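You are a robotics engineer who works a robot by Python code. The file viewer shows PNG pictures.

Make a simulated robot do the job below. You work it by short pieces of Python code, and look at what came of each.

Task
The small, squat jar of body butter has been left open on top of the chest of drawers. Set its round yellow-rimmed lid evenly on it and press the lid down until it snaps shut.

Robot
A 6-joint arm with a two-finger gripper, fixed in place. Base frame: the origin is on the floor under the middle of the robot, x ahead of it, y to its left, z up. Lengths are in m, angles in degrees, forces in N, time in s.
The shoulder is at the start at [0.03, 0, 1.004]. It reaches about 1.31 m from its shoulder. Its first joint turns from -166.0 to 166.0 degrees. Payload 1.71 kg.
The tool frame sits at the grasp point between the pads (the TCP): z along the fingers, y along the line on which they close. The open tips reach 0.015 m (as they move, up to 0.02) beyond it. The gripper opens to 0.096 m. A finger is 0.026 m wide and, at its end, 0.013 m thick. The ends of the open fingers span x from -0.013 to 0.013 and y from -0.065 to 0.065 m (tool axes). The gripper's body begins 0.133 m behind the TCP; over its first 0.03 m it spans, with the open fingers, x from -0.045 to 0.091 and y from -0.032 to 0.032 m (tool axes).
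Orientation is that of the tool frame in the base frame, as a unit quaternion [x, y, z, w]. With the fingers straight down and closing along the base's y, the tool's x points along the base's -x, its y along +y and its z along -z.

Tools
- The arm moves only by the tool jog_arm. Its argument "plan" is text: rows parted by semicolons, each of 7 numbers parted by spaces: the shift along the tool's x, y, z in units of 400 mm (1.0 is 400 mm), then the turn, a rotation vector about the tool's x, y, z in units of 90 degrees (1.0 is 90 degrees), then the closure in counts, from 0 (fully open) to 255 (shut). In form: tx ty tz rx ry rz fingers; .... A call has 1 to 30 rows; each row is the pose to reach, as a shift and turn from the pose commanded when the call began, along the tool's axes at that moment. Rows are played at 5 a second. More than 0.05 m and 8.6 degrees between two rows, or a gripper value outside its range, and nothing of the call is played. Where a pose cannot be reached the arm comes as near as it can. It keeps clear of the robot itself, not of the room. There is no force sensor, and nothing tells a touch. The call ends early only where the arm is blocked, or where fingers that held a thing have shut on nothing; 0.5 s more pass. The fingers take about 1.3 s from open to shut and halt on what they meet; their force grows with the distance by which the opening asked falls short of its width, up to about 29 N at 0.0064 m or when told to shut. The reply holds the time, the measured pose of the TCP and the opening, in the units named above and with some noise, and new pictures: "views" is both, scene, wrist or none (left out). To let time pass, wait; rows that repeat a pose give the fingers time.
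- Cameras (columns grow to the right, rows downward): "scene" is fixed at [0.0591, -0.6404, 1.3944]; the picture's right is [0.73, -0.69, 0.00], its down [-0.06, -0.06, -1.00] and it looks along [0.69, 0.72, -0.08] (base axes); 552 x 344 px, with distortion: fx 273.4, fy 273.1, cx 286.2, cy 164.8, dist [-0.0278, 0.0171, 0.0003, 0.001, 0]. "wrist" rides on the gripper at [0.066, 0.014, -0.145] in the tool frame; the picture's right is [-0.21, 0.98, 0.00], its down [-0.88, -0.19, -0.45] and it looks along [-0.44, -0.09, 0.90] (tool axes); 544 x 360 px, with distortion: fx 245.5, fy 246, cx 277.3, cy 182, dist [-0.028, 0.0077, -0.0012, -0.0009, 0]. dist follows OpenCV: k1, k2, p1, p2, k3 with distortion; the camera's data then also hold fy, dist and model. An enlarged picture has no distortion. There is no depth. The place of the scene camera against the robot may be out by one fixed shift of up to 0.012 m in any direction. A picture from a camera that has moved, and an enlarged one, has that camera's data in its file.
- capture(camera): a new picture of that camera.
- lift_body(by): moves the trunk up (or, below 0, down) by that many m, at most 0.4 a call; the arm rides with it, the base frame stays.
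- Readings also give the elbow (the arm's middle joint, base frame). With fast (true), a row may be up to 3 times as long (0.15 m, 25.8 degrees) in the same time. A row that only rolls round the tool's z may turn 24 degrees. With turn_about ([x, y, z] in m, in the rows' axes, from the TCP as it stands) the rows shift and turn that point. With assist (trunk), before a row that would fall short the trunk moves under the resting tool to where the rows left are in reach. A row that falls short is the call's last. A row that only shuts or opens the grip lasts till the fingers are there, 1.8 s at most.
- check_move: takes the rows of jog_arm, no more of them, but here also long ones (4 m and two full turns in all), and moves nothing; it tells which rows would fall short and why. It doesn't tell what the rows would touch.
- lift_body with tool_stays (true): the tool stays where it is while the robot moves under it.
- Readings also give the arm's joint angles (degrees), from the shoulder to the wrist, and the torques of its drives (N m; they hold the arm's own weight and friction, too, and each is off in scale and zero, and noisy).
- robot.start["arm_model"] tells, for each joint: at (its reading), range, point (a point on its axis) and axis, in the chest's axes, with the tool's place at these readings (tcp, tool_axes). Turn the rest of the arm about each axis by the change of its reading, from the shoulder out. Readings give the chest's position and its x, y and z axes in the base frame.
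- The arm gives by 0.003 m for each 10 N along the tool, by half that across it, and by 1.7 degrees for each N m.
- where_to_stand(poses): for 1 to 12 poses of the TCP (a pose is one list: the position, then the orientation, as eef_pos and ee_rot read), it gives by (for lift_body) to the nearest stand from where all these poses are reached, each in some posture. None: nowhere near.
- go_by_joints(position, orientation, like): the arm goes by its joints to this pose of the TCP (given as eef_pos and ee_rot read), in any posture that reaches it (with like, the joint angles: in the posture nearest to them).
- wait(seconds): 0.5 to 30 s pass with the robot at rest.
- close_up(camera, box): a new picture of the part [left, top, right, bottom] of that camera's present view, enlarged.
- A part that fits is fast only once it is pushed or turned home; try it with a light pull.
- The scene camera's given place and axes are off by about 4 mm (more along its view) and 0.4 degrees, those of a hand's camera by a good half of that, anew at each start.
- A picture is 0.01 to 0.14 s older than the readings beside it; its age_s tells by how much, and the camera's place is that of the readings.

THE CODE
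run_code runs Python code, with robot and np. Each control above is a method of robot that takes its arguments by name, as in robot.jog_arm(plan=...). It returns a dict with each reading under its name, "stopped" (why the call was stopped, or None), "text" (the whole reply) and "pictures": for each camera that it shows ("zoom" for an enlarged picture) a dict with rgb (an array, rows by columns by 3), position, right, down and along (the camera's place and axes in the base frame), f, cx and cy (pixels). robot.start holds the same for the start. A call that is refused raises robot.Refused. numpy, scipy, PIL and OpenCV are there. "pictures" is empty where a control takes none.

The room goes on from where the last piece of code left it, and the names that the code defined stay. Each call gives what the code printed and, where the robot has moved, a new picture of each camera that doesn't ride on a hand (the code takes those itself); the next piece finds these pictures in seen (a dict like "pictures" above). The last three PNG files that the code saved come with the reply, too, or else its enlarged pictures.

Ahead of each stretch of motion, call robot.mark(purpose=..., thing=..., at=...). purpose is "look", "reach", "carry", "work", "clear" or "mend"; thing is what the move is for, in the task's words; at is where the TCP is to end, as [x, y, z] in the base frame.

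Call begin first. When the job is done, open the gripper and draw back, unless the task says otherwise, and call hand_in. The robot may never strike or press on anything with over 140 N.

Request:
begin()

```text
The code runs in /workdir/runs/start0.
time: 0.0
eef_pos: [0.5142, 0.2815, 1.0945]
ee_rot: [0.0, 1.0, 0.0, -0.001]
opening: 0.0961
joint angles: [-31.4, 0.7, 0.0, 108.7, -0.4, 89.3, 31.4]
joint torques: [-1.44, -16.62, 0.65, -17.38, -0.32, -0.17, -0.01]
elbow: [0.0334, 0.0005, 1.5012]
trunk travel left (down, up): [-0.171, 0.219]
chest position: [0.0165, -0.0002, 1.0038]
chest axes: [[0.9999, -0.0002, -0.0156], [0.0002, 1.0, -0.0001], [0.0156, 0.0001, 0.9999]]
at 0 s; pictures: scene
```

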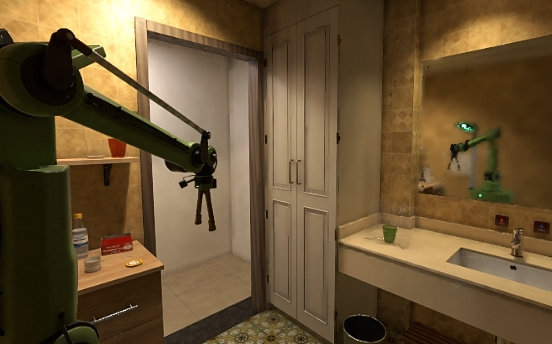

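```python
from PIL import Image
print({k:v for k,v in robot.start.items() if k not in('pictures',)})
z=robot.close_up(camera='scene',box=[60,200,180,290])
Image.fromarray(z['pictures']['zoom']['rgb']).save('z0.png')
print({k:v for k,v in z['pictures']['zoom'].items() if k!='rgb'})
w=robot.capture(camera='wrist')
Image.fromarray(w['pictures']['wrist']['rgb']).save('w0.png')
print({k:v for k,v in w['pictures']['wrist'].items() if k!='rgb'})
```

```text
{'stopped': None, 'text': 'time: 0.0\neef_pos: [0.5142, 0.2815, 1.0945]\nee_rot: [0.0, 1.0, 0.0, -0.001]\nopening: 0.0961\njoint angles: [-31.4, 0.7, 0.0, 108.7, -0.4, 89.3, 31.4]\njoint torques: [-1.44, -16.62, 0.65, -17.38, -0.32, -0.17, -0.01]\nelbow: [0.0334, 0.0005, 1.5012]\ntrunk travel left (down, up): [-0.171, 0.219]\nchest position: [0.0165, -0.0002, 1.0038]\nchest axes: [[0.9999, -0.0002, -0.0156], [0.0002, 1.0, -0.0001], [0.0156, 0.0001, 0.9999]]', 'time': 0.0, 'eef_pos': [0.5142, 0.2815, 1.0945], 'ee_rot': [0.0, 1.0, 0.0, -0.001], 'opening': 0.0961, 'joint angles': [-31.4, 0.7, 0.0, 108.7, -0.4, 89.3, 31.4], 'joint torques': [-1.44, -16.62, 0.65, -17.38, -0.32, -0.17, -0.01], 'elbow': [0.0334, 0.0005, 1.5012], 'trunk travel left (down, up)': [-0.171, 0.219], 'chest position': [0.0165, -0.0002, 1.0038], 'chest axes': [[0.9999, -0.0002, -0.0156], [0.0002, 1.0, -0.0001], [0.0156, 0.0001, 0.9999]], 'arm_model': {'at': [-31.35, 0.69, 0.0, 108.74, -0.39, 89.26, 31.35], 'range': [[-164.0, 164.0], [-52.0, 84.0], [0.0, 0.0], [28.0, 167.0], [-164.0, 164.0], [-115.0, 115.0], [-172.0, 172.0]], 'point': [[0.0171, 0.0, -0.1774], [0.0143, -0.0001, 0.0006], [0.0135, 0.0009, 0.1504], [0.0117, 0.003, 0.4998], [0.3866, 0.2301, 0.3576], [0.472, 0.2821, 0.359], [0.474, 0.2822, 0.294]], 'axis': [[0.0156, 0.0001, -0.9999], [0.0, 0.0,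 0.0], [0.0, 0.0, 0.0], [0.0, 0.0, 0.0], [0.8539, 0.5203, 0.0134], [-0.5201, 0.854, -0.015], [0.0303, 0.0009, -0.9996]], 'slides': [False, False, False, False, False, False, False], 'tcp': [0.4796, 0.2824, 0.1071], 'tool_axes': [[-0.9995, 0.0, -0.0303], [0.0, 1.0, 0.0009], [0.0303, 0.0009, -0.9996]]}}
{'position': array([ 0.0591, -0.6404,  1.3944]), 'right': array([ 0.726 , -0.6877,  0.    ]), 'down': array([-0.0558, -0.0589, -0.9967]), 'along': array([ 0.6854,  0.7236, -0.0812]), 'f': 1036.0, 'cx': 912.6, 'cy': -134.2, 'age_s': 0.104}
{'position': array([0.4478, 0.295 , 1.2389]), 'right': array([ 2.057e-01,  9.786e-01, -2.000e-04]), 'down': array([ 0.877 , -0.1843,  0.4437]), 'along': array([ 0.4342, -0.0915, -0.8962]), 'f': 245.5, 'cx': 277.3, 'cy': 182.0, 'fy': 246.0, 'dist': array([-0.028 ,  0.0077, -0.0012, -0.0009,  0.    ]), 'model': 'radial', 'age_s': 0.132}
at 0 s; pictures: z0.png, w0.png
```

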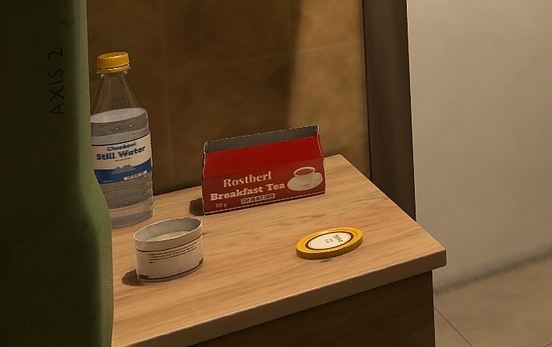

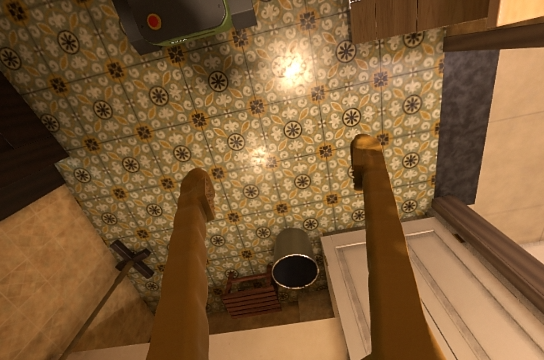

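```python
import cv2
Z={}
for n,b in dict(jar=[78,250,110,278],lid=[118,250,150,278],chest=[40,130,220,344]).items():
    z=robot.close_up(camera='scene',box=b)['pictures']['zoom']
    Z[n]=z
    Image.fromarray(z['rgb']).resize((z['rgb'].shape[1]*2,z['rgb'].shape[0]*2),Image.LANCZOS).save(n+'.png')
    print(n,z['rgb'].shape,{k:v for k,v in z.items() if k!='rgb'})
```

```text
jar (347, 552, 3) {'position': array([ 0.0591, -0.6404,  1.3944]), 'right': array([ 0.726 , -0.6877,  0.    ]), 'down': array([-0.0558, -0.0589, -0.9967]), 'along': array([ 0.6854,  0.7236, -0.0812]), 'f': 3329.1, 'cx': 2646.6, 'cy': -1050.2, 'age_s': 0.104}
lid (347, 552, 3) {'position': array([ 0.0591, -0.6404,  1.3944]), 'right': array([ 0.726 , -0.6877,  0.    ]), 'down': array([-0.0558, -0.0589, -0.9967]), 'along': array([ 0.6854,  0.7236, -0.0812]), 'f': 3319.3, 'cx': 2144.3, 'cy': -1044.0, 'age_s': 0.104}
chest (347, 552, 3) {'position': array([ 0.0591, -0.6404,  1.3944]), 'right': array([ 0.726 , -0.6877,  0.    ]), 'down': array([-0.0558, -0.0589, -0.9967]), 'along': array([ 0.6854,  0.7236, -0.0812]), 'f': 436.9, 'cx': 464.2, 'cy': 56.5, 'age_s': 0.104}
at 0 s; pictures: jar.png, lid.png, chest.png
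```

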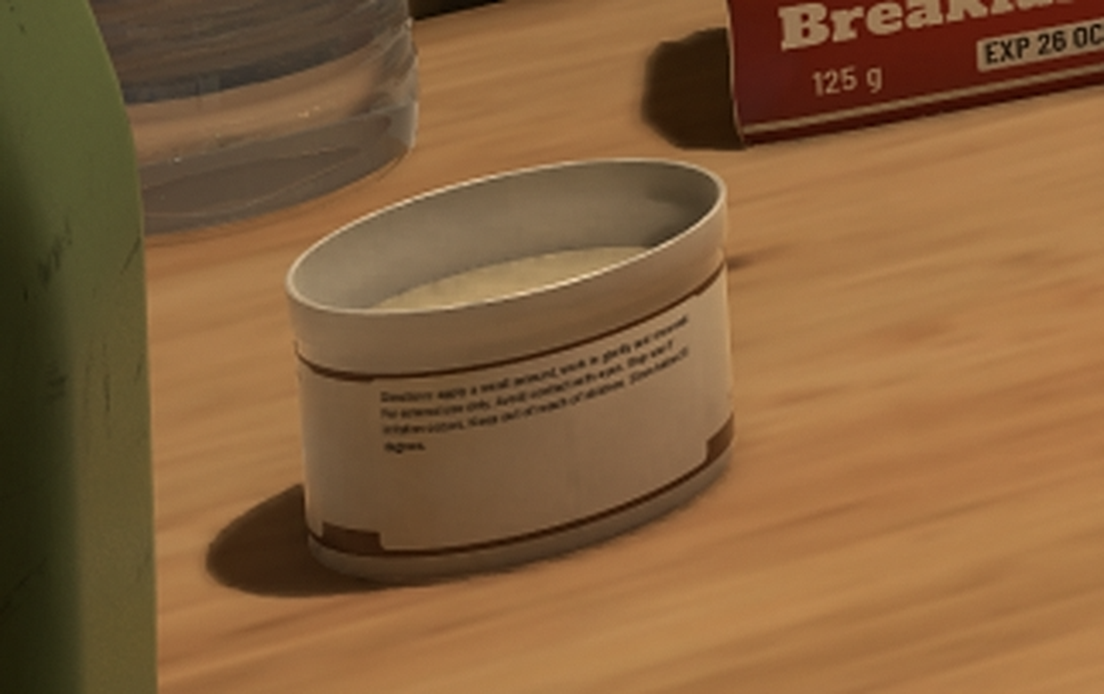

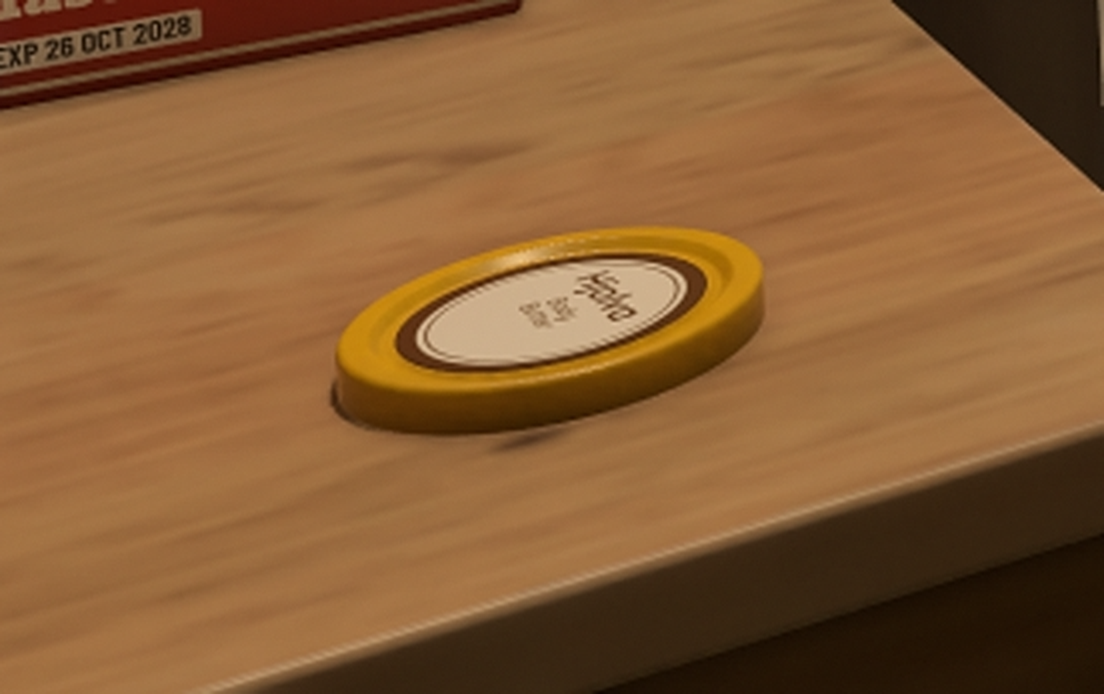

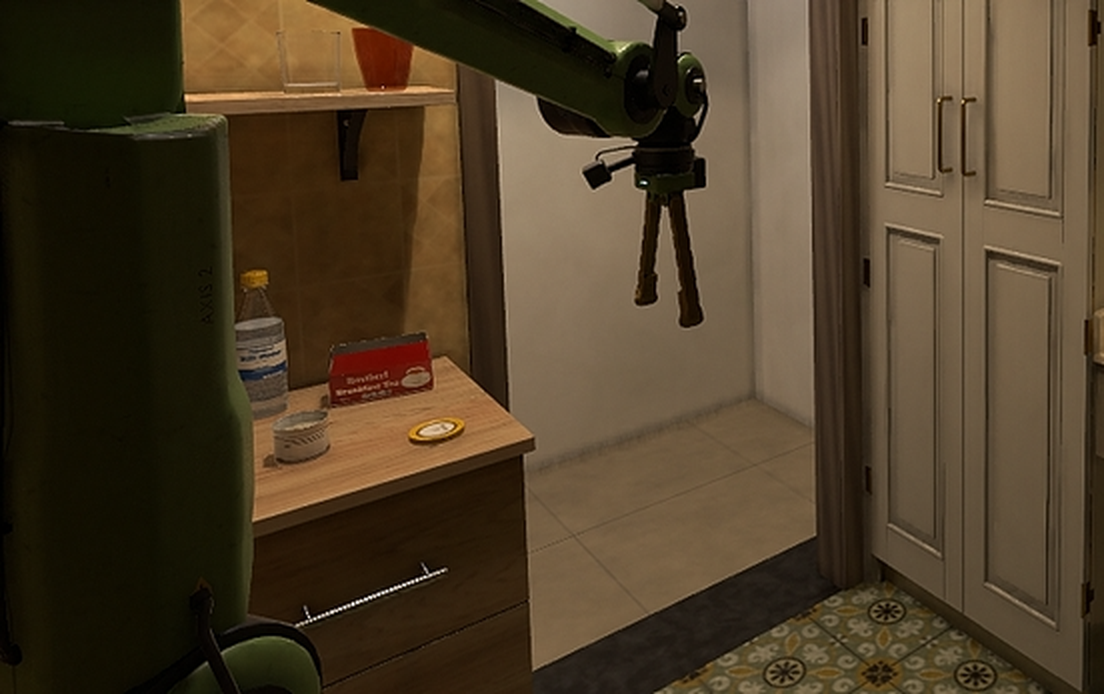

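```python
def save(z,n,s=2):
    Image.fromarray(z['rgb']).resize((z['rgb'].shape[1]*s,z['rgb'].shape[0]*s),Image.LANCZOS).save(n+'.png')
Z['wc']=robot.close_up(camera='wrist',box=[430,0,544,70])['pictures']['zoom']; save(Z['wc'],'wc')
Z['sc']=robot.close_up(camera='scene',box=[125,232,175,280])['pictures']['zoom']; save(Z['sc'],'sc')
for n in ('wc','sc'): print({k:v for k,v in Z[n].items() if k!='rgb'},Z[n]['rgb'].shape)
```

```text
{'position': array([0.4478, 0.295 , 1.2389]), 'right': array([ 2.057e-01,  9.786e-01, -2.000e-04]), 'down': array([ 0.877 , -0.1843,  0.4437]), 'along': array([ 0.4342, -0.0915, -0.8962]), 'f': 1121.5, 'cx': -708.3, 'cy': 861.7, 'age_s': 0.132} (358, 544, 3)
{'position': array([ 0.0591, -0.6404,  1.3944]), 'right': array([ 0.726 , -0.6877,  0.    ]), 'down': array([-0.0558, -0.0589, -0.9967]), 'along': array([ 0.6854,  0.7236, -0.0812]), 'f': 1937.7, 'cx': 1250.5, 'cy': -479.6, 'age_s': 0.104} (347, 552, 3)
at 0 s; pictures: wc.png, sc.png
```

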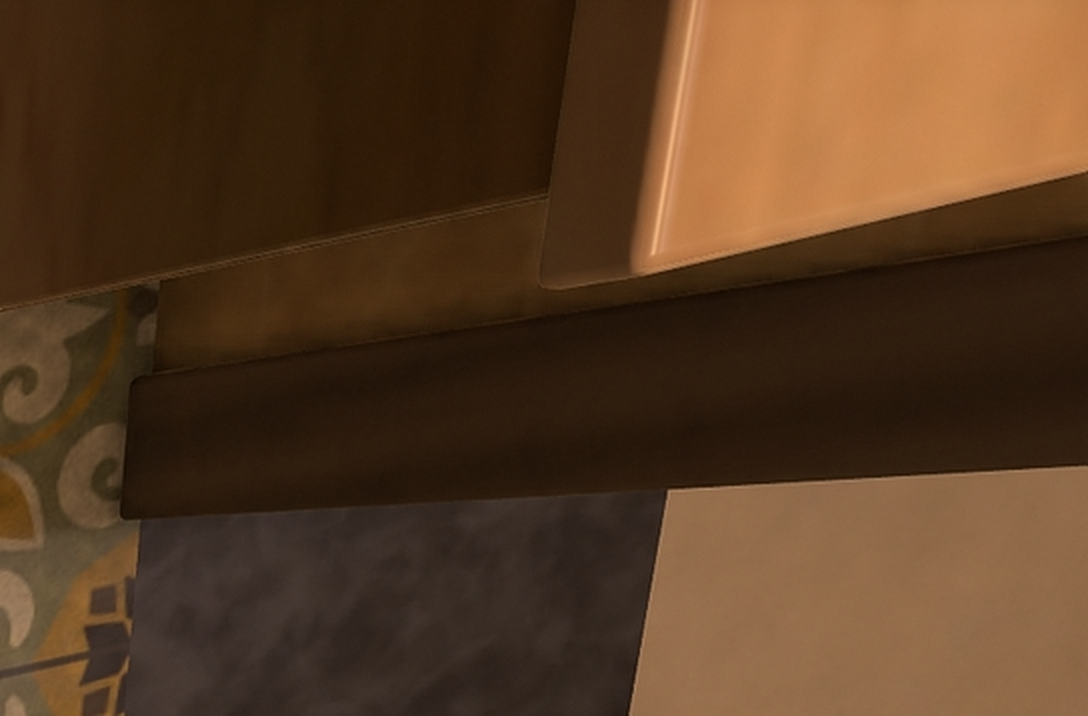

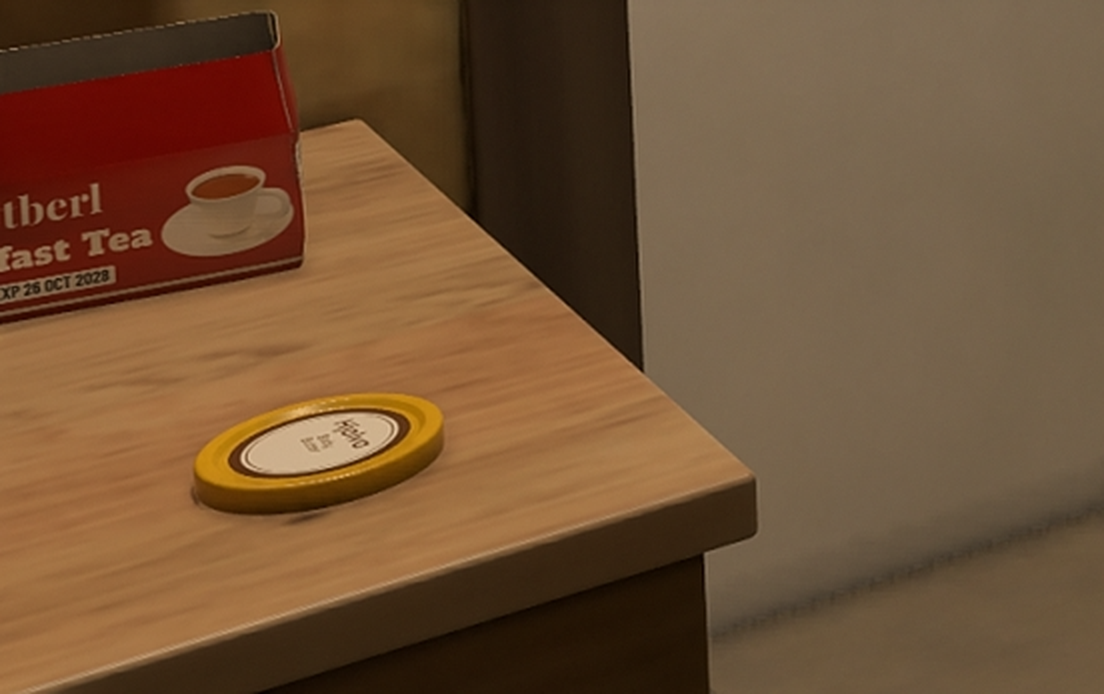

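```python
def ray(z,u,v):
    if 'dist' in z:
        K=np.array([[z['f'],0,z['cx']],[0,z['fy'],z['cy']],[0,0,1]])
        x,y=cv2.undistortPoints(np.array([[[u,v]]],float),K,np.array(z['dist']))[0,0]
    else: x,y=(u-z['cx'])/z['f'],(v-z['cy'])/z['f']
    d=np.array(z['along'])+x*np.array(z['right'])+y*np.array(z['down'])
    return np.array(z['position']),d/np.linalg.norm(d)
def tri(*rs):
    A=sum(np.eye(3)-np.outer(d,d) for p,d in rs); b=sum((np.eye(3)-np.outer(d,d))@p for p,d in rs)
    X=np.linalg.solve(A,b)
    return X,[np.linalg.norm(np.cross(X-p,d)) for p,d in rs]
def onz(z,u,v,h):
    p,d=ray(z,u,v); return p+d*(h-p[2])/d[2]
X,e=tri(ray(Z['wc'],645/2,272/2),ray(Z['sc'],754/2,476/2)); print(X,e)
print(tri(ray(Z['wc'],540/2,290/2),ray(Z['sc'],757/2,535/2)))
H=X[2]
print('back corner',onz(Z['sc'],358/2,119/2,H))
print('front edge',onz(Z['sc'],60/2,690/2,H))
print('lid',onz(Z['lid'],550/2,310/2,H+0.01),onz(Z['lid'],336/2,365/2,H+0.01),onz(Z['lid'],764/2,268/2,H+0.01))
print('jar bottom',onz(Z['jar'],305/2,535/2,H),onz(Z['jar'],735/2,450/2,H))
for h in (0.04,0.045,0.05,0.055): print('jar top',h,onz(Z['jar'],507/2,236/2,H+h),onz(Z['jar'],287/2,285/2,H+h),onz(Z['jar'],727/2,190/2,H+h))
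print('tea',onz(Z['chest'],330/2,407/2,H),onz(Z['chest'],434/2,391/2,H))
print('bottle',onz(Z['chest'],262/2,412/2,H))
for u,v in((455,90),(455,103),(190,97),(190,110),(348,180)):
    p,d=ray(Z['chest'],u/2,v/2)
    print([ (p+d*(y-p[1])/d[1]).round(3) for y in (0.8,0.9,1.0)])
```

```text
[0.46978529 0.60269732 0.84297544] [np.float64(0.003908758665314246), np.float64(0.0039087586653141024)]
(array([0.46985549, 0.60223392, 0.82370067]), [np.float64(0.003898154589484642), np.float64(0.003898154589484535)])
back corner [0.47196364 1.03233011 0.84297544]
front edge [0.28210021 0.59447324 0.84297544]
lid [0.37371084 0.6966425  0.85297544] [0.33918423 0.69819468 0.85297544] [0.40784568 0.68889457 0.85297544]
jar bottom [0.19751403 0.76856929 0.84297544] [0.25800962 0.75529023 0.84297544]
jar top 0.04 [0.22991934 0.78046481 0.88297544] [0.19858961 0.78269457 0.88297544] [0.2620885  0.77662356 0.88297544]
jar top 0.045 [0.2282493  0.76657357 0.88797544] [0.19722588 0.76878152 0.88797544] [0.26010396 0.76276987 0.88797544]
jar top 0.05 [0.22657927 0.75268232 0.89297544] [0.19586214 0.75486848 0.89297544] [0.25811942 0.74891618 0.89297544]
jar top 0.055 [0.22490923 0.73879108 0.89797544] [0.1944984  0.74095544 0.89797544] [0.25613488 0.73506249 0.89797544]
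tea [0.28340572 0.91469984 0.84297544] [0.41472613 0.87413159 0.84297544]
bottle [0.20617797 0.96314433 0.84297544]
[array([0.444, 0.8  , 1.322]), array([0.471, 0.9  , 1.317]), array([0.498, 1.   , 1.312])]
[array([0.443, 0.8  , 1.303]), array([0.47 , 0.9  , 1.296]), array([0.497, 1.   , 1.29 ])]
[array([0.14 , 0.8  , 1.325]), array([0.145, 0.9  , 1.32 ]), array([0.151, 1.   , 1.315])]
[array([0.139, 0.8  , 1.309]), array([0.144, 0.9  , 1.303]), array([0.15 , 1.   , 1.297])]
[array([0.303, 0.8  , 1.201]), array([0.32 , 0.9  , 1.188]), array([0.337, 1.   , 1.175])]
at 0 s; pictures: none, as the robot has not moved
```

```python
Z['sh']=robot.close_up(camera='scene',box=[85,140,150,190])['pictures']['zoom']; save(Z['sh'],'sh')
Z['gr']=robot.close_up(camera='scene',box=[160,120,240,240])['pictures']['zoom']; save(Z['gr'],'gr')
Z['tip']=robot.close_up(camera='scene',box=[188,205,222,235])['pictures']['zoom']; save(Z['tip'],'tip')
def proj(z,P):
    P=np.atleast_2d(P)-np.array(z['position'])
    x=P@np.array(z['right']);y=P@np.array(z['down']);w=P@np.array(z['along'])
    x=x/w;y=y/w
    if 'dist' in z:
        k1,k2,p1,p2,k3=z['dist'];r2=x*x+y*y;s=1+k1*r2+k2*r2*r2
        x,y=x*s+2*p1*x*y+p2*(r2+2*x*x),y*s+p1*(r2+2*y*y)+2*p2*x*y
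    return np.c_[z['f']*x+z['cx'],z.get('fy',z['f'])*y+z['cy']]
T=np.array(robot.start['eef_pos'])
for s in (-1,1):
    for dx in(-.013,.013):
        print(proj(Z['tip'],[T+[dx,s*0.048,-0.015],T+[dx,s*0.065,-0.015]])*2)
```

```text
[[596.02964578 624.69053604]
 [649.58783618 651.41162508]]
[[750.15723606 587.17019563]
 [804.68962864 612.9210146 ]]
[[317.58372944 485.76914856]
 [272.14223759 463.09761802]]
[[466.23105881 453.09701   ]
 [419.82895446 431.18540604]]
at 0 s; pictures: sh.png, gr.png, tip.png
```

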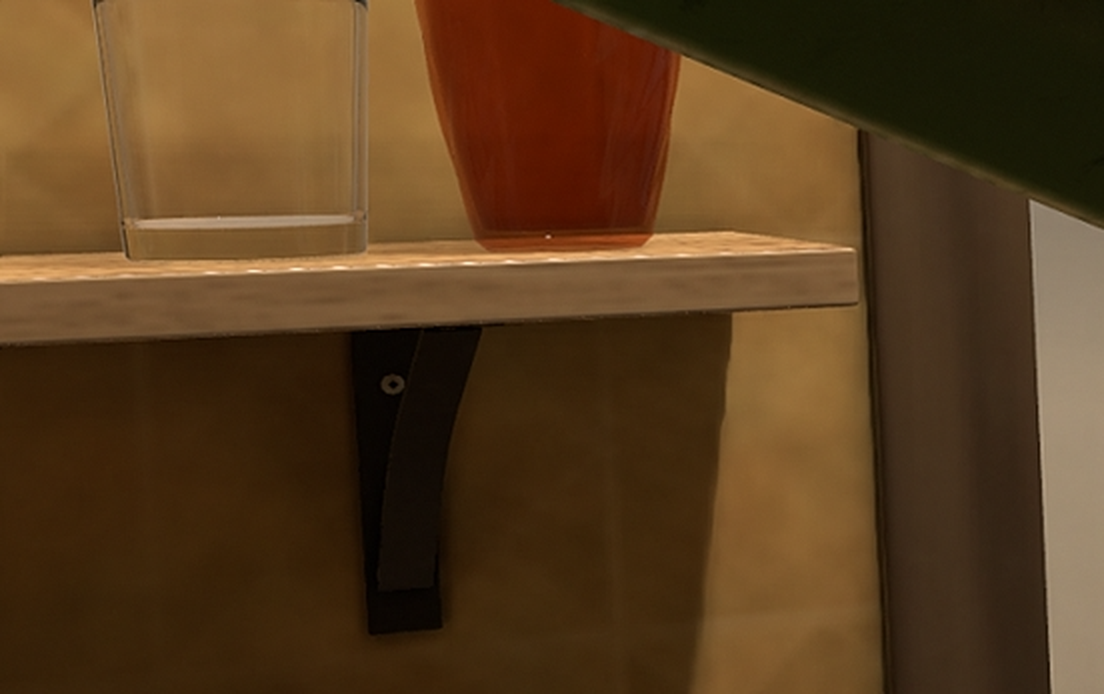

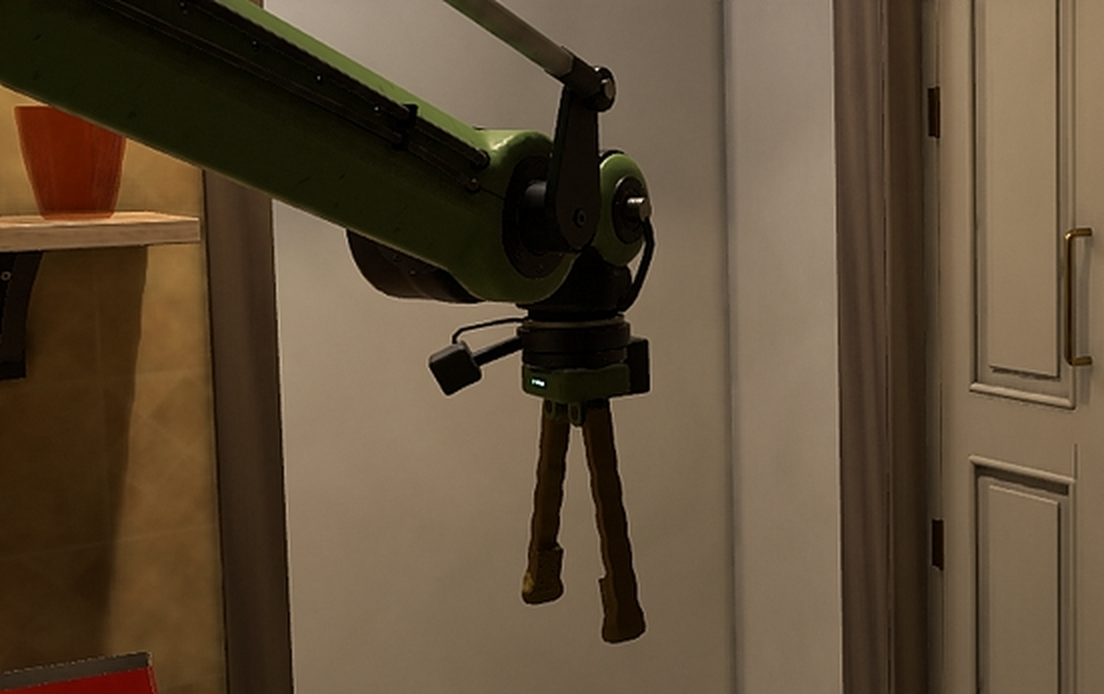

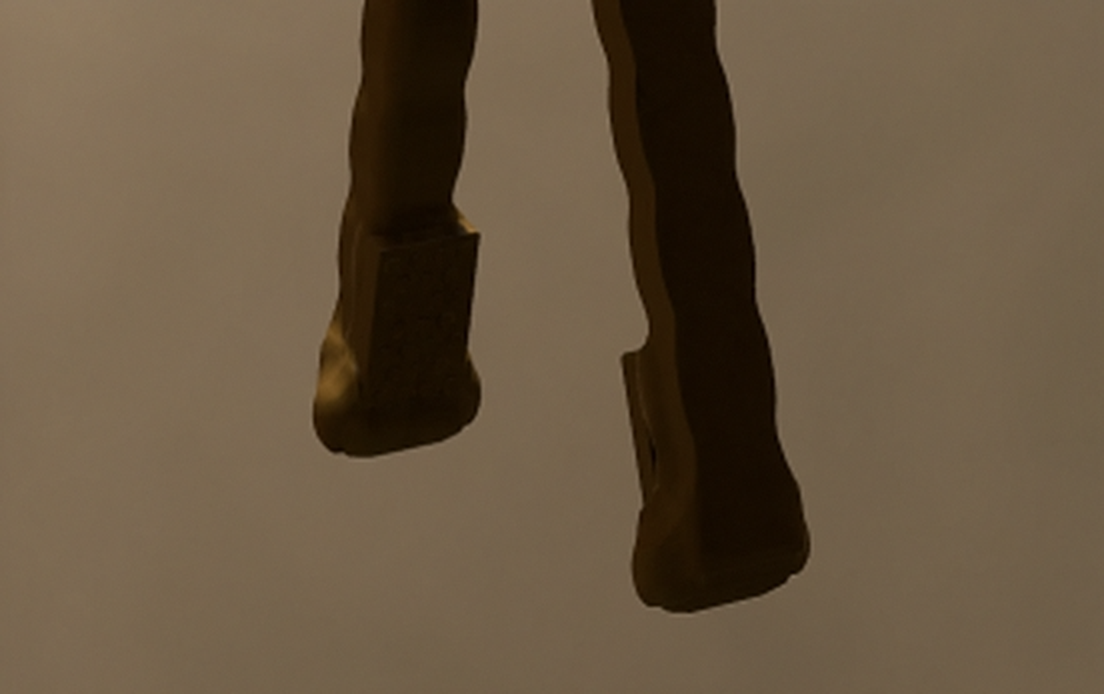

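```python
from scipy.spatial.transform import Rotation as R, Slerp
p,d=ray(Z['sh'],730/2,232/2); B=p+d*(1.04-p[1])/d[1]; print(B)
p,d=ray(Z['sh'],855/2,248/2); print(p+d*(B[0]-p[0])/d[0])
def Rdown(yaw):  # yaw about base z from start orientation
    return R.from_euler('z',yaw,degrees=True)*R.from_quat([0,1,0,0])
cmd=dict(p=np.array(robot.start['eef_pos']),R=R.from_quat(robot.start['ee_rot']),g=0)
def rows(poses):
    out=[]
    for p,Rr,g in poses:
        t=cmd['R'].inv().apply(np.array(p)-cmd['p'])/0.4
        r=(cmd['R'].inv()*Rr).as_rotvec(degrees=True)/90
        out.append(' '.join('%.6f'%v for v in (*t,*r))+' %d'%round(g))
    return '; '.join(out)
def play(poses,**k):
    r=robot.jog_arm(plan=rows(poses),**k)
    cmd.update(p=np.array(poses[-1][0],float),R=poses[-1][1],g=poses[-1][2])
    print(r['text']); return r
def bez(pts,R1,g1,n,ease=True):
    pts=[cmd['p']]+[np.array(q,float) for q in pts]
    sl=Slerp([0,1],R.concatenate([cmd['R'],R1])); out=[]
    for i in range(1,n+1):
        s=i/n
        if ease: s=0.5*s+0.5*(3*s*s-2*s**3)
        q=pts
        while len(q)>1: q=[a*(1-s)+b*s for a,b in zip(q,q[1:])]
        out.append((q[0],sl(min(s,1)),cmd['g']+(g1-cmd['g'])*s))
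    return out
YAW=85
P=bez([[0.40,0.62,1.09],[0.372,0.695,0.95]],Rdown(YAW),0,15)
print(max(np.linalg.norm(a[0]-b[0]) for a,b in zip(P,P[1:])))
print(robot.check_move(plan=rows(P+[([0.372,0.695,0.86],Rdown(YAW),0),([0.228,0.765,0.93],Rdown(YAW),0),([0.228,0.765,0.89],Rdown(YAW),0)]))['text'])
print(Rdown(YAW).as_matrix())
```

```text
[0.46208485 1.04       1.31753707]
[0.46208485 0.87021119 1.31797538]
0.043388705165039024
would fall short: row 6, 7, 8, 9, 10, 11, 12, 13, 14, 15, 16, 17, 18 (row 6: the arm would meet the robot's body; short by 0.005 m and 1.0 degrees; another posture of the arm reaches the last pose; with assist the robot looks for a place from which the rows are in reach)
[[-0.08715574 -0.9961947   0.        ]
 [-0.9961947   0.08715574  0.        ]
 [-0.          0.         -1.        ]]
at 0 s; pictures: scene
```

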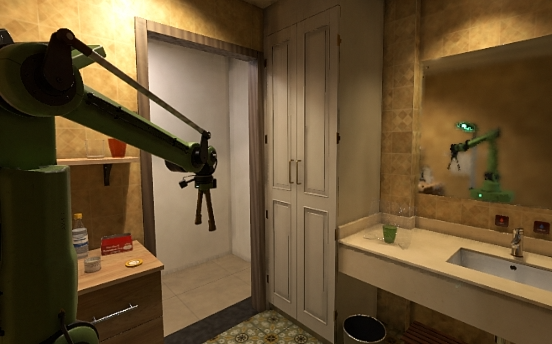

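```python
for Y in (0,20,40,55,70,85,-45,-90):
    P=bez([[0.40,0.62,1.09],[0.372,0.695,0.95]],Rdown(Y),0,15)
    print(Y,robot.check_move(plan=rows(P+[([0.372,0.695,0.86],Rdown(Y),0),([0.228,0.765,0.93],Rdown(Y),0),([0.228,0.765,0.88],Rdown(Y),0)]))['text'])
    q=list(Rdown(Y).as_quat())
    print('   ',robot.where_to_stand(poses=[[0.372,0.695,0.95]+q,[0.372,0.695,0.86]+q,[0.228,0.765,0.93]+q,[0.228,0.765,0.88]+q])['text'])
```

```text
0 would fall short: row 6, 7, 8, 9, 10, 11, 12, 13, 14, 15, 16, 17, 18 (row 6: the arm would meet the robot's body; short by 0.005 m and 0.0 degrees; another posture of the arm reaches the last pose; with assist the robot looks for a place from which the rows are in reach)
    by: 0.0
20 would fall short: row 6, 7, 8, 9, 10, 11, 12, 13, 14, 15, 16, 17, 18 (row 6: the arm would meet the robot's body; short by 0.005 m and 0.0 degrees; another posture of the arm reaches the last pose; with assist the robot looks for a place from which the rows are in reach)
    by: 0.0
40 would fall short: row 6, 7, 8, 9, 10, 11, 12, 13, 14, 15, 16, 17, 18 (row 6: the arm would meet the robot's body; short by 0.005 m and 0.0 degrees; another posture of the arm reaches the last pose; with assist the robot looks for a place from which the rows are in reach)
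    by: 0.0
55 would fall short: row 6, 7, 8, 9, 10, 11, 12, 13, 14, 15, 16, 17, 18 (row 6: the arm would meet the robot's body; short by 0.005 m and 1.0 degrees; another posture of the arm reaches the last pose; with assist the robot looks for a place from which the rows are in reach)
    by: 0.0
70 would fall short: row 6, 7, 8, 9, 10, 11, 12, 13, 14, 15, 16, 17, 18 (row 6: the arm would meet the robot's body; short by 0.005 m and 1.0 degrees; another posture of the arm reaches the last pose; with assist the robot looks for a place from which the rows are in reach)
    by: 0.0
85 would fall short: row 6, 7, 8, 9, 10, 11, 12, 13, 14, 15, 16, 17, 18 (row 6: the arm would meet the robot's body; short by 0.005 m and 1.0 degrees; another posture of the arm reaches the last pose; with assist the robot looks for a place from which the rows are in reach)
    by: 0.0
-45 would fall short: row 6, 7, 8, 9, 10, 11, 12, 13, 14, 15, 16, 17, 18 (row 6: the arm would meet the robot's body; short by 0.005 m and 0.0 degrees; another posture of the arm reaches the last pose; with assist the robot looks for a place from which the rows are in reach)
    by: 0.0
-90 would fall short: row 6, 7, 8, 9, 10, 11, 12, 13, 14, 15, 16, 17, 18 (row 6: the arm would meet the robot's body; short by 0.005 m and 1.0 degrees; another posture of the arm reaches the last pose; with assist the robot looks for a place from which the rows are in reach)
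    by: 0.0
at 0 s; pictures: scene
```

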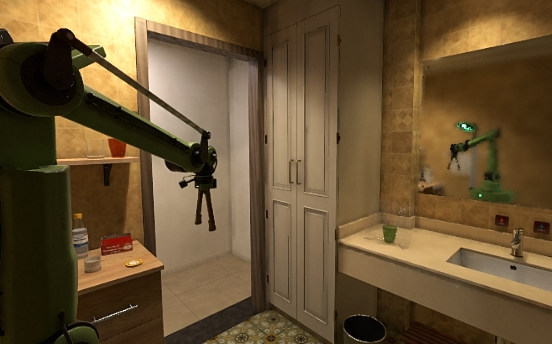

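```python
print([p[0].round(3) for p in P])
def chk(ps): return robot.check_move(plan=rows(ps))['text']
for tgt in ([0.372,0.695,0.95],[0.372,0.695,1.09],[0.372,0.695,1.0],[0.5,0.5,1.09],[0.45,0.5,1.09],[0.45,0.5,1.0],[0.45,0.5,0.95],[0.55,0.6,1.0],[0.3,0.5,1.09]):
    print(tgt,chk([(tgt,Rdown(0),0)]))
print(chk(bez([[0.372,0.695,0.95]],Rdown(85),0,15)))
print(chk(bez([[0.52,0.55,0.97],[0.372,0.695,0.95]],Rdown(85),0,15)))
```

```text
[array([0.505, 0.308, 1.094]), array([0.494, 0.341, 1.093]), array([0.481, 0.378, 1.09 ]), array([0.468, 0.418, 1.086]), array([0.454, 0.459, 1.08 ]), array([0.441, 0.499, 1.072]), array([0.428, 0.536, 1.062]), array([0.416, 0.571, 1.05 ]), array([0.405, 0.601, 1.036]), array([0.396, 0.627, 1.021]), array([0.389, 0.649, 1.005]), array([0.383, 0.666, 0.989]), array([0.378, 0.679, 0.974]), array([0.374, 0.689, 0.961]), array([0.372, 0.695, 0.95 ])]
[0.372, 0.695, 0.95] would fall short: row 1 (row 1: the arm would meet the robot's body; short by 0.262 m and 0.0 degrees; another posture of the arm reaches the last pose; with assist the robot looks for a place from which the rows are in reach)
[0.372, 0.695, 1.09] would fall short: row 1 (row 1: the arm would meet the robot's body; short by 0.196 m and 0.0 degrees; another posture of the arm reaches the last pose; with assist the robot looks for a place from which the rows are in reach)
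[0.372, 0.695, 1.0] would fall short: row 1 (row 1: the arm would meet the robot's body; short by 0.238 m and 0.0 degrees; another posture of the arm reaches the last pose; with assist the robot looks for a place from which the rows are in reach)
[0.5, 0.5, 1.09] would fall short: row 1 (row 1: the arm would meet the robot's body; short by 0.041 m and 0.0 degrees; the last pose is in reach with the trunk moved by 0.1 m; with assist the robot looks for a place from which the rows are in reach)
[0.45, 0.5, 1.09] would fall short: row 1 (row 1: the arm would meet the robot's body; short by 0.007 m and 0.0 degrees; the last pose is in reach with the trunk moved by -0.05 m; with assist the robot looks for a place from which the rows are in reach)
[0.45, 0.5, 1.0] would fall short: row 1 (row 1: the arm would meet the robot's body; short by 0.06 m and 0.0 degrees; the last pose is in reach with the trunk moved by 0.05 m; with assist the robot looks for a place from which the rows are in reach)
[0.45, 0.5, 0.95] would fall short: row 1 (row 1: the arm would meet the robot's body; short by 0.089 m and 0.0 degrees; another posture of the arm reaches the last pose; with assist the robot looks for a place from which the rows are in reach)
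[0.55, 0.6, 1.0] every row is in reach
[0.3, 0.5, 1.09] every row is in reach
would fall short: row 7, 8, 9, 10, 11, 12, 13, 14, 15 (row 7: the arm would meet the robot's body; short by 0.011 m and 2.0 degrees; another posture of the arm reaches the last pose; with assist the robot looks for a place from which the rows are in reach)
would fall short: row 6, 7, 8, 9, 10, 11, 12, 13, 14, 15 (row 6: the arm would meet the robot's body; short by 0.028 m and 5.0 degrees; another posture of the arm reaches the last pose; with assist the robot looks for a place from which the rows are in reach)
at 0 s; pictures: scene
```

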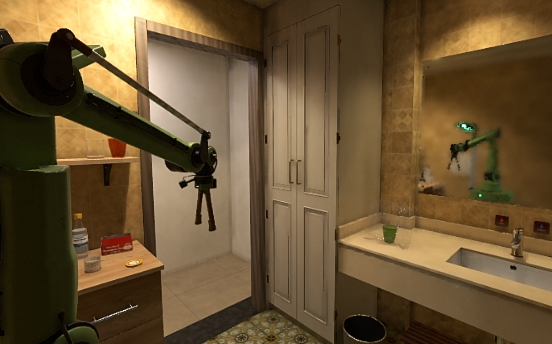

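```python
import re
def pol(r,a,z): return np.array([0.03+r*np.cos(np.radians(a)),r*np.sin(np.radians(a)),z])
for a in (0,30,45,64,75):
  for z in (0.95,1.02,1.0945,1.2):
    rs=np.arange(0.56,0.84,0.01)
    t=chk([(pol(0.56,(a+30)/2,z),Rdown(0),0)]+[(pol(r,a,z),Rdown(0),0) for r in rs])
    m=re.search(r'\(row (\d+): ([^;]*); ([^;]*)',t)
    print(a,z,(round(rs[int(m[1])-2],3),m[1],m[2],m[3]) if m else t)
```

```text
0 0.95 every row is in reach
0 1.02 every row is in reach
0 1.0945 every row is in reach
0 1.2 every row is in reach
30 0.95 every row is in reach
30 1.02 every row is in reach
30 1.0945 every row is in reach
30 1.2 every row is in reach
45 0.95 (np.float64(0.58), '4', "the arm would meet the robot's body", 'short by 0.003 m and 0.0 degrees')
45 1.02 (np.float64(0.63), '9', "the arm would meet the robot's body", 'short by 0.006 m and 0.0 degrees')
45 1.0945 (np.float64(0.66), '12', "the arm would meet the robot's body", 'short by 0.004 m and 0.0 degrees')
45 1.2 (np.float64(0.69), '15', "the arm would meet the robot's body", 'short by 0.013 m and 0.0 degrees')
64 0.95 (np.float64(0.59), '5', "the arm would meet the robot's body", 'short by 0.006 m and 0.0 degrees')
64 1.02 (np.float64(0.58), '4', "the arm would meet the robot's body", 'short by 0.008 m and 0.0 degrees')
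64 1.0945 (np.float64(0.57), '3', "the arm would meet the robot's body", 'short by 0.01 m and 0.0 degrees')
64 1.2 (np.float64(0.56), '2', "the arm would meet the robot's body", 'short by 0.064 m and 0.0 degrees')
75 0.95 (np.float64(0.59), '5', "the arm would meet the robot's body", 'short by 0.009 m and 0.0 degrees')
75 1.02 (np.float64(0.57), '3', "the arm would meet the robot's body", 'short by 0.009 m and 0.0 degrees')
75 1.0945 (np.float64(0.56), '2', "the arm would meet the robot's body", 'short by 0.082 m and 0.0 degrees')
75 1.2 (np.float64(0.56), '2', "the arm would meet the robot's body", 'short by 0.171 m and 0.0 degrees')
at 0 s; pictures: scene
```

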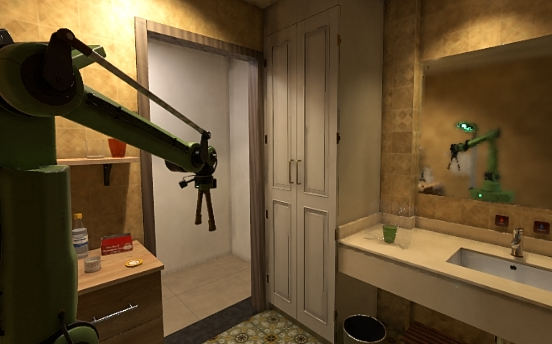

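```python
for r in (0.62,0.66,0.70,0.74,0.78,0.82):
  for z in (0.95,1.02,1.0945):
    As=np.arange(30,80,2.0)
    t=chk([(pol(r,a,z),Rdown(0),0) for a in As])
    m=re.search(r'\(row (\d+): ([^;]*); ([^;]*)',t)
    print(r,z,(round(As[int(m[1])-1],3),m[2],m[3],t[:t.find('(')]) if m else t)
```

```text
0.62 0.95 (np.float64(44.0), "the arm would meet the robot's body", 'short by 0.01 m and 0.0 degrees', 'would fall short: row 8, 9, 10, 11, 12, 13, 14, 15, 16, 17, 18, 19, 20, 21, 22, 23, 24, 25 ')
0.62 1.02 (np.float64(48.0), "the arm would meet the robot's body", 'short by 0.004 m and 0.0 degrees', 'would fall short: row 10, 11, 19, 20, 21, 22, 23, 24, 25 ')
0.62 1.0945 (np.float64(60.0), "the arm would meet the robot's body", 'short by 0.004 m and 0.0 degrees', 'would fall short: row 16, 17, 18, 19, 20, 21, 22, 23, 24, 25 ')
0.66 0.95 every row is in reach
0.66 1.02 (np.float64(44.0), "the arm would meet the robot's body", 'short by 0.01 m and 0.0 degrees', 'would fall short: row 8, 9, 10, 11, 12, 13, 14, 15, 16, 17, 18, 19, 20, 21, 22, 23, 24, 25 ')
0.66 1.0945 (np.float64(46.0), "the arm would meet the robot's body", 'short by 0.018 m and 0.0 degrees', 'would fall short: row 9, 10, 11, 12, 13, 14, 15, 16, 17, 18, 19, 20, 21, 22, 23, 24, 25 ')
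0.7 0.95 every row is in reach
0.7 1.02 every row is in reach
0.7 1.0945 (np.float64(44.0), "the arm would meet the robot's body", 'short by 0.005 m and 0.0 degrees', 'would fall short: row 8, 9, 10, 11, 12, 13, 14, 15, 16, 17, 18, 19, 20, 21, 22, 23, 24, 25 ')
0.74 0.95 every row is in reach
0.74 1.02 every row is in reach
0.74 1.0945 every row is in reach
0.78 0.95 every row is in reach
0.78 1.02 every row is in reach
0.78 1.0945 every row is in reach
0.82 0.95 every row is in reach
0.82 1.02 every row is in reach
0.82 1.0945 every row is in reach
at 0 s; pictures: scene
```

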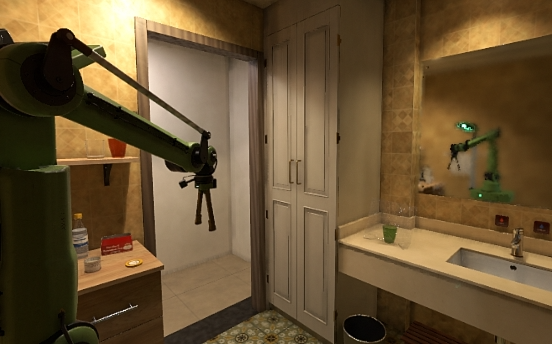

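```python
YAW=85
tail=[([0.372,0.695,0.858],Rdown(YAW),0),([0.372,0.695,0.93],Rdown(YAW),0),([0.228,0.765,0.93],Rdown(YAW),0),([0.228,0.765,0.88],Rdown(YAW),0)]
for c in ([0.55,0.52,0.97],[0.58,0.52,0.97],[0.60,0.52,0.97],[0.62,0.52,0.97],[0.65,0.52,0.97]):
    P=bez([c,[0.372,0.695,0.945]],Rdown(YAW),0,15)
    print(c,max(np.linalg.norm(a[0]-b[0]) for a,b in zip(P,P[1:])),chk(P+tail))
```

```text
[0.55, 0.52, 0.97] 0.03852468416212312 would fall short: row 6, 7, 8, 9, 10, 11, 12, 13, 14, 15, 16, 17, 18, 19 (row 6: the arm would meet the robot's body; short by 0.004 m and 1.0 degrees; another posture of the arm reaches the last pose; with assist the robot looks for a place from which the rows are in reach)
[0.58, 0.52, 0.97] 0.038475628862025615 every row is in reach
[0.6, 0.52, 0.97] 0.03847562886202565 every row is in reach
[0.62, 0.52, 0.97] 0.038671089332872284 every row is in reach
[0.65, 0.52, 0.97] 0.03945495227005507 every row is in reach
at 0 s; pictures: scene
```

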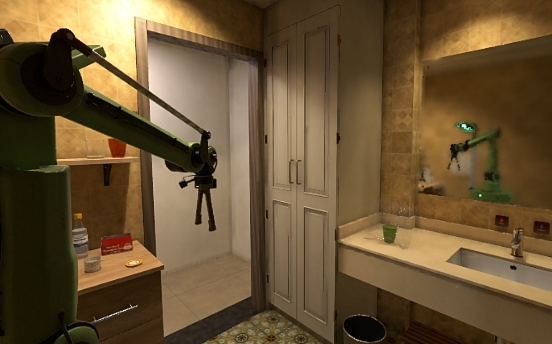

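```python
YAW=84
robot.mark(purpose='reach',thing='yellow-rimmed lid',at=[0.372,0.695,0.945])
P=bez([[0.62,0.52,0.97],[0.372,0.695,0.945]],Rdown(YAW),0,15)
r=play(P,views='both')
W1=robot.capture(camera='wrist')['pictures']['wrist']; save(W1,'w1')
print({k:v for k,v in W1.items() if k!='rgb'})
```

```text
time: 4.2
eef_pos: [0.3716, 0.6966, 0.9475]
ee_rot: [-0.67, 0.742, 0.001, -0.001]
opening: 0.0961
joint angles: [-65.1, 32.0, 0.0, 118.8, -0.7, 89.7, -19.0]
joint torques: [-1.7, -31.99, 1.22, -16.09, -0.26, -0.12, 0.08]
elbow: [0.1417, 0.2407, 1.4268]
joints allow a turn about the tool's z of: [190.0, -150.0]
trunk travel left (down, up): [-0.171, 0.219]
chest position: [0.0164, -0.0001, 1.0038]
chest axes: [[0.9999, -0.0002, -0.0156], [0.0002, 1.0, -0.0001], [0.0156, 0.0001, 0.9999]]
{'position': array([0.351 , 0.6312, 1.0921]), 'right': array([-9.525e-01,  3.046e-01, -2.000e-04]), 'down': array([0.2728, 0.8535, 0.444 ]), 'along': array([ 0.1353,  0.4228, -0.8961]), 'f': 245.5, 'cx': 277.3, 'cy': 182.0, 'fy': 246.0, 'dist': array([-0.028 ,  0.0077, -0.0012, -0.0009,  0.    ]), 'model': 'radial', 'age_s': 0.103}
at 4 s; pictures: scene, w1.png
```

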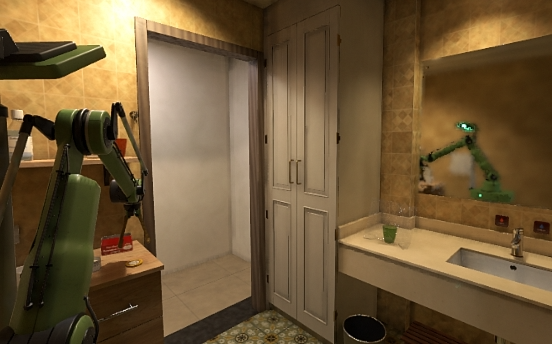

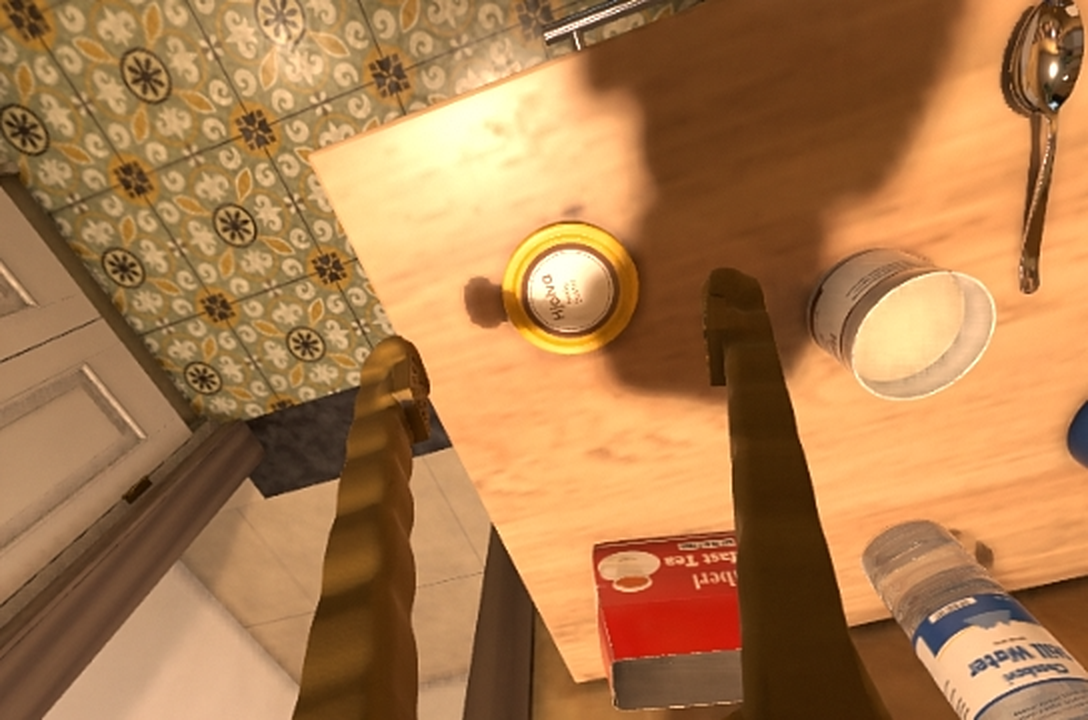

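```python
def zoom(n,cam,box,sv=True):
    r=robot.close_up(camera=cam,box=box); z=r['pictures']['zoom']; Z[n]=z
    if sv: save(z,n)
    print(n,{k:v for k,v in z.items() if k!='rgb'}, r.get('eef_pos'),r.get('ee_rot'))
    return z
zoom('lid1','wrist',[240,100,330,188]); zoom('jar1','wrist',[395,115,510,210]); zoom('slid1','scene',[105,228,170,275]);
```

```text
lid1 {'position': array([0.351 , 0.6312, 1.0921]), 'right': array([-9.525e-01,  3.046e-01, -2.000e-04]), 'down': array([0.2728, 0.8535, 0.444 ]), 'along': array([ 0.1353,  0.4228, -0.8961]), 'f': 998.9, 'cx': 240.2, 'cy': 334.0, 'age_s': 0.103} None None
jar1 {'position': array([0.351 , 0.6312, 1.0921]), 'right': array([-9.525e-01,  3.046e-01, -2.000e-04]), 'down': array([0.2728, 0.8535, 0.444 ]), 'along': array([ 0.1353,  0.4228, -0.8961]), 'f': 907.8, 'cx': -387.5, 'cy': 251.5, 'age_s': 0.103} None None
slid1 {'position': array([ 0.0591, -0.6404,  1.3944]), 'right': array([ 0.726 , -0.6877,  0.    ]), 'down': array([-0.0558, -0.0589, -0.9967]), 'along': array([ 0.6854,  0.7236, -0.0812]), 'f': 1978.7, 'cx': 1363.4, 'cy': -461.0, 'age_s': 0.109} None None
at 4 s; pictures: lid1.png, jar1.png, slid1.png
```

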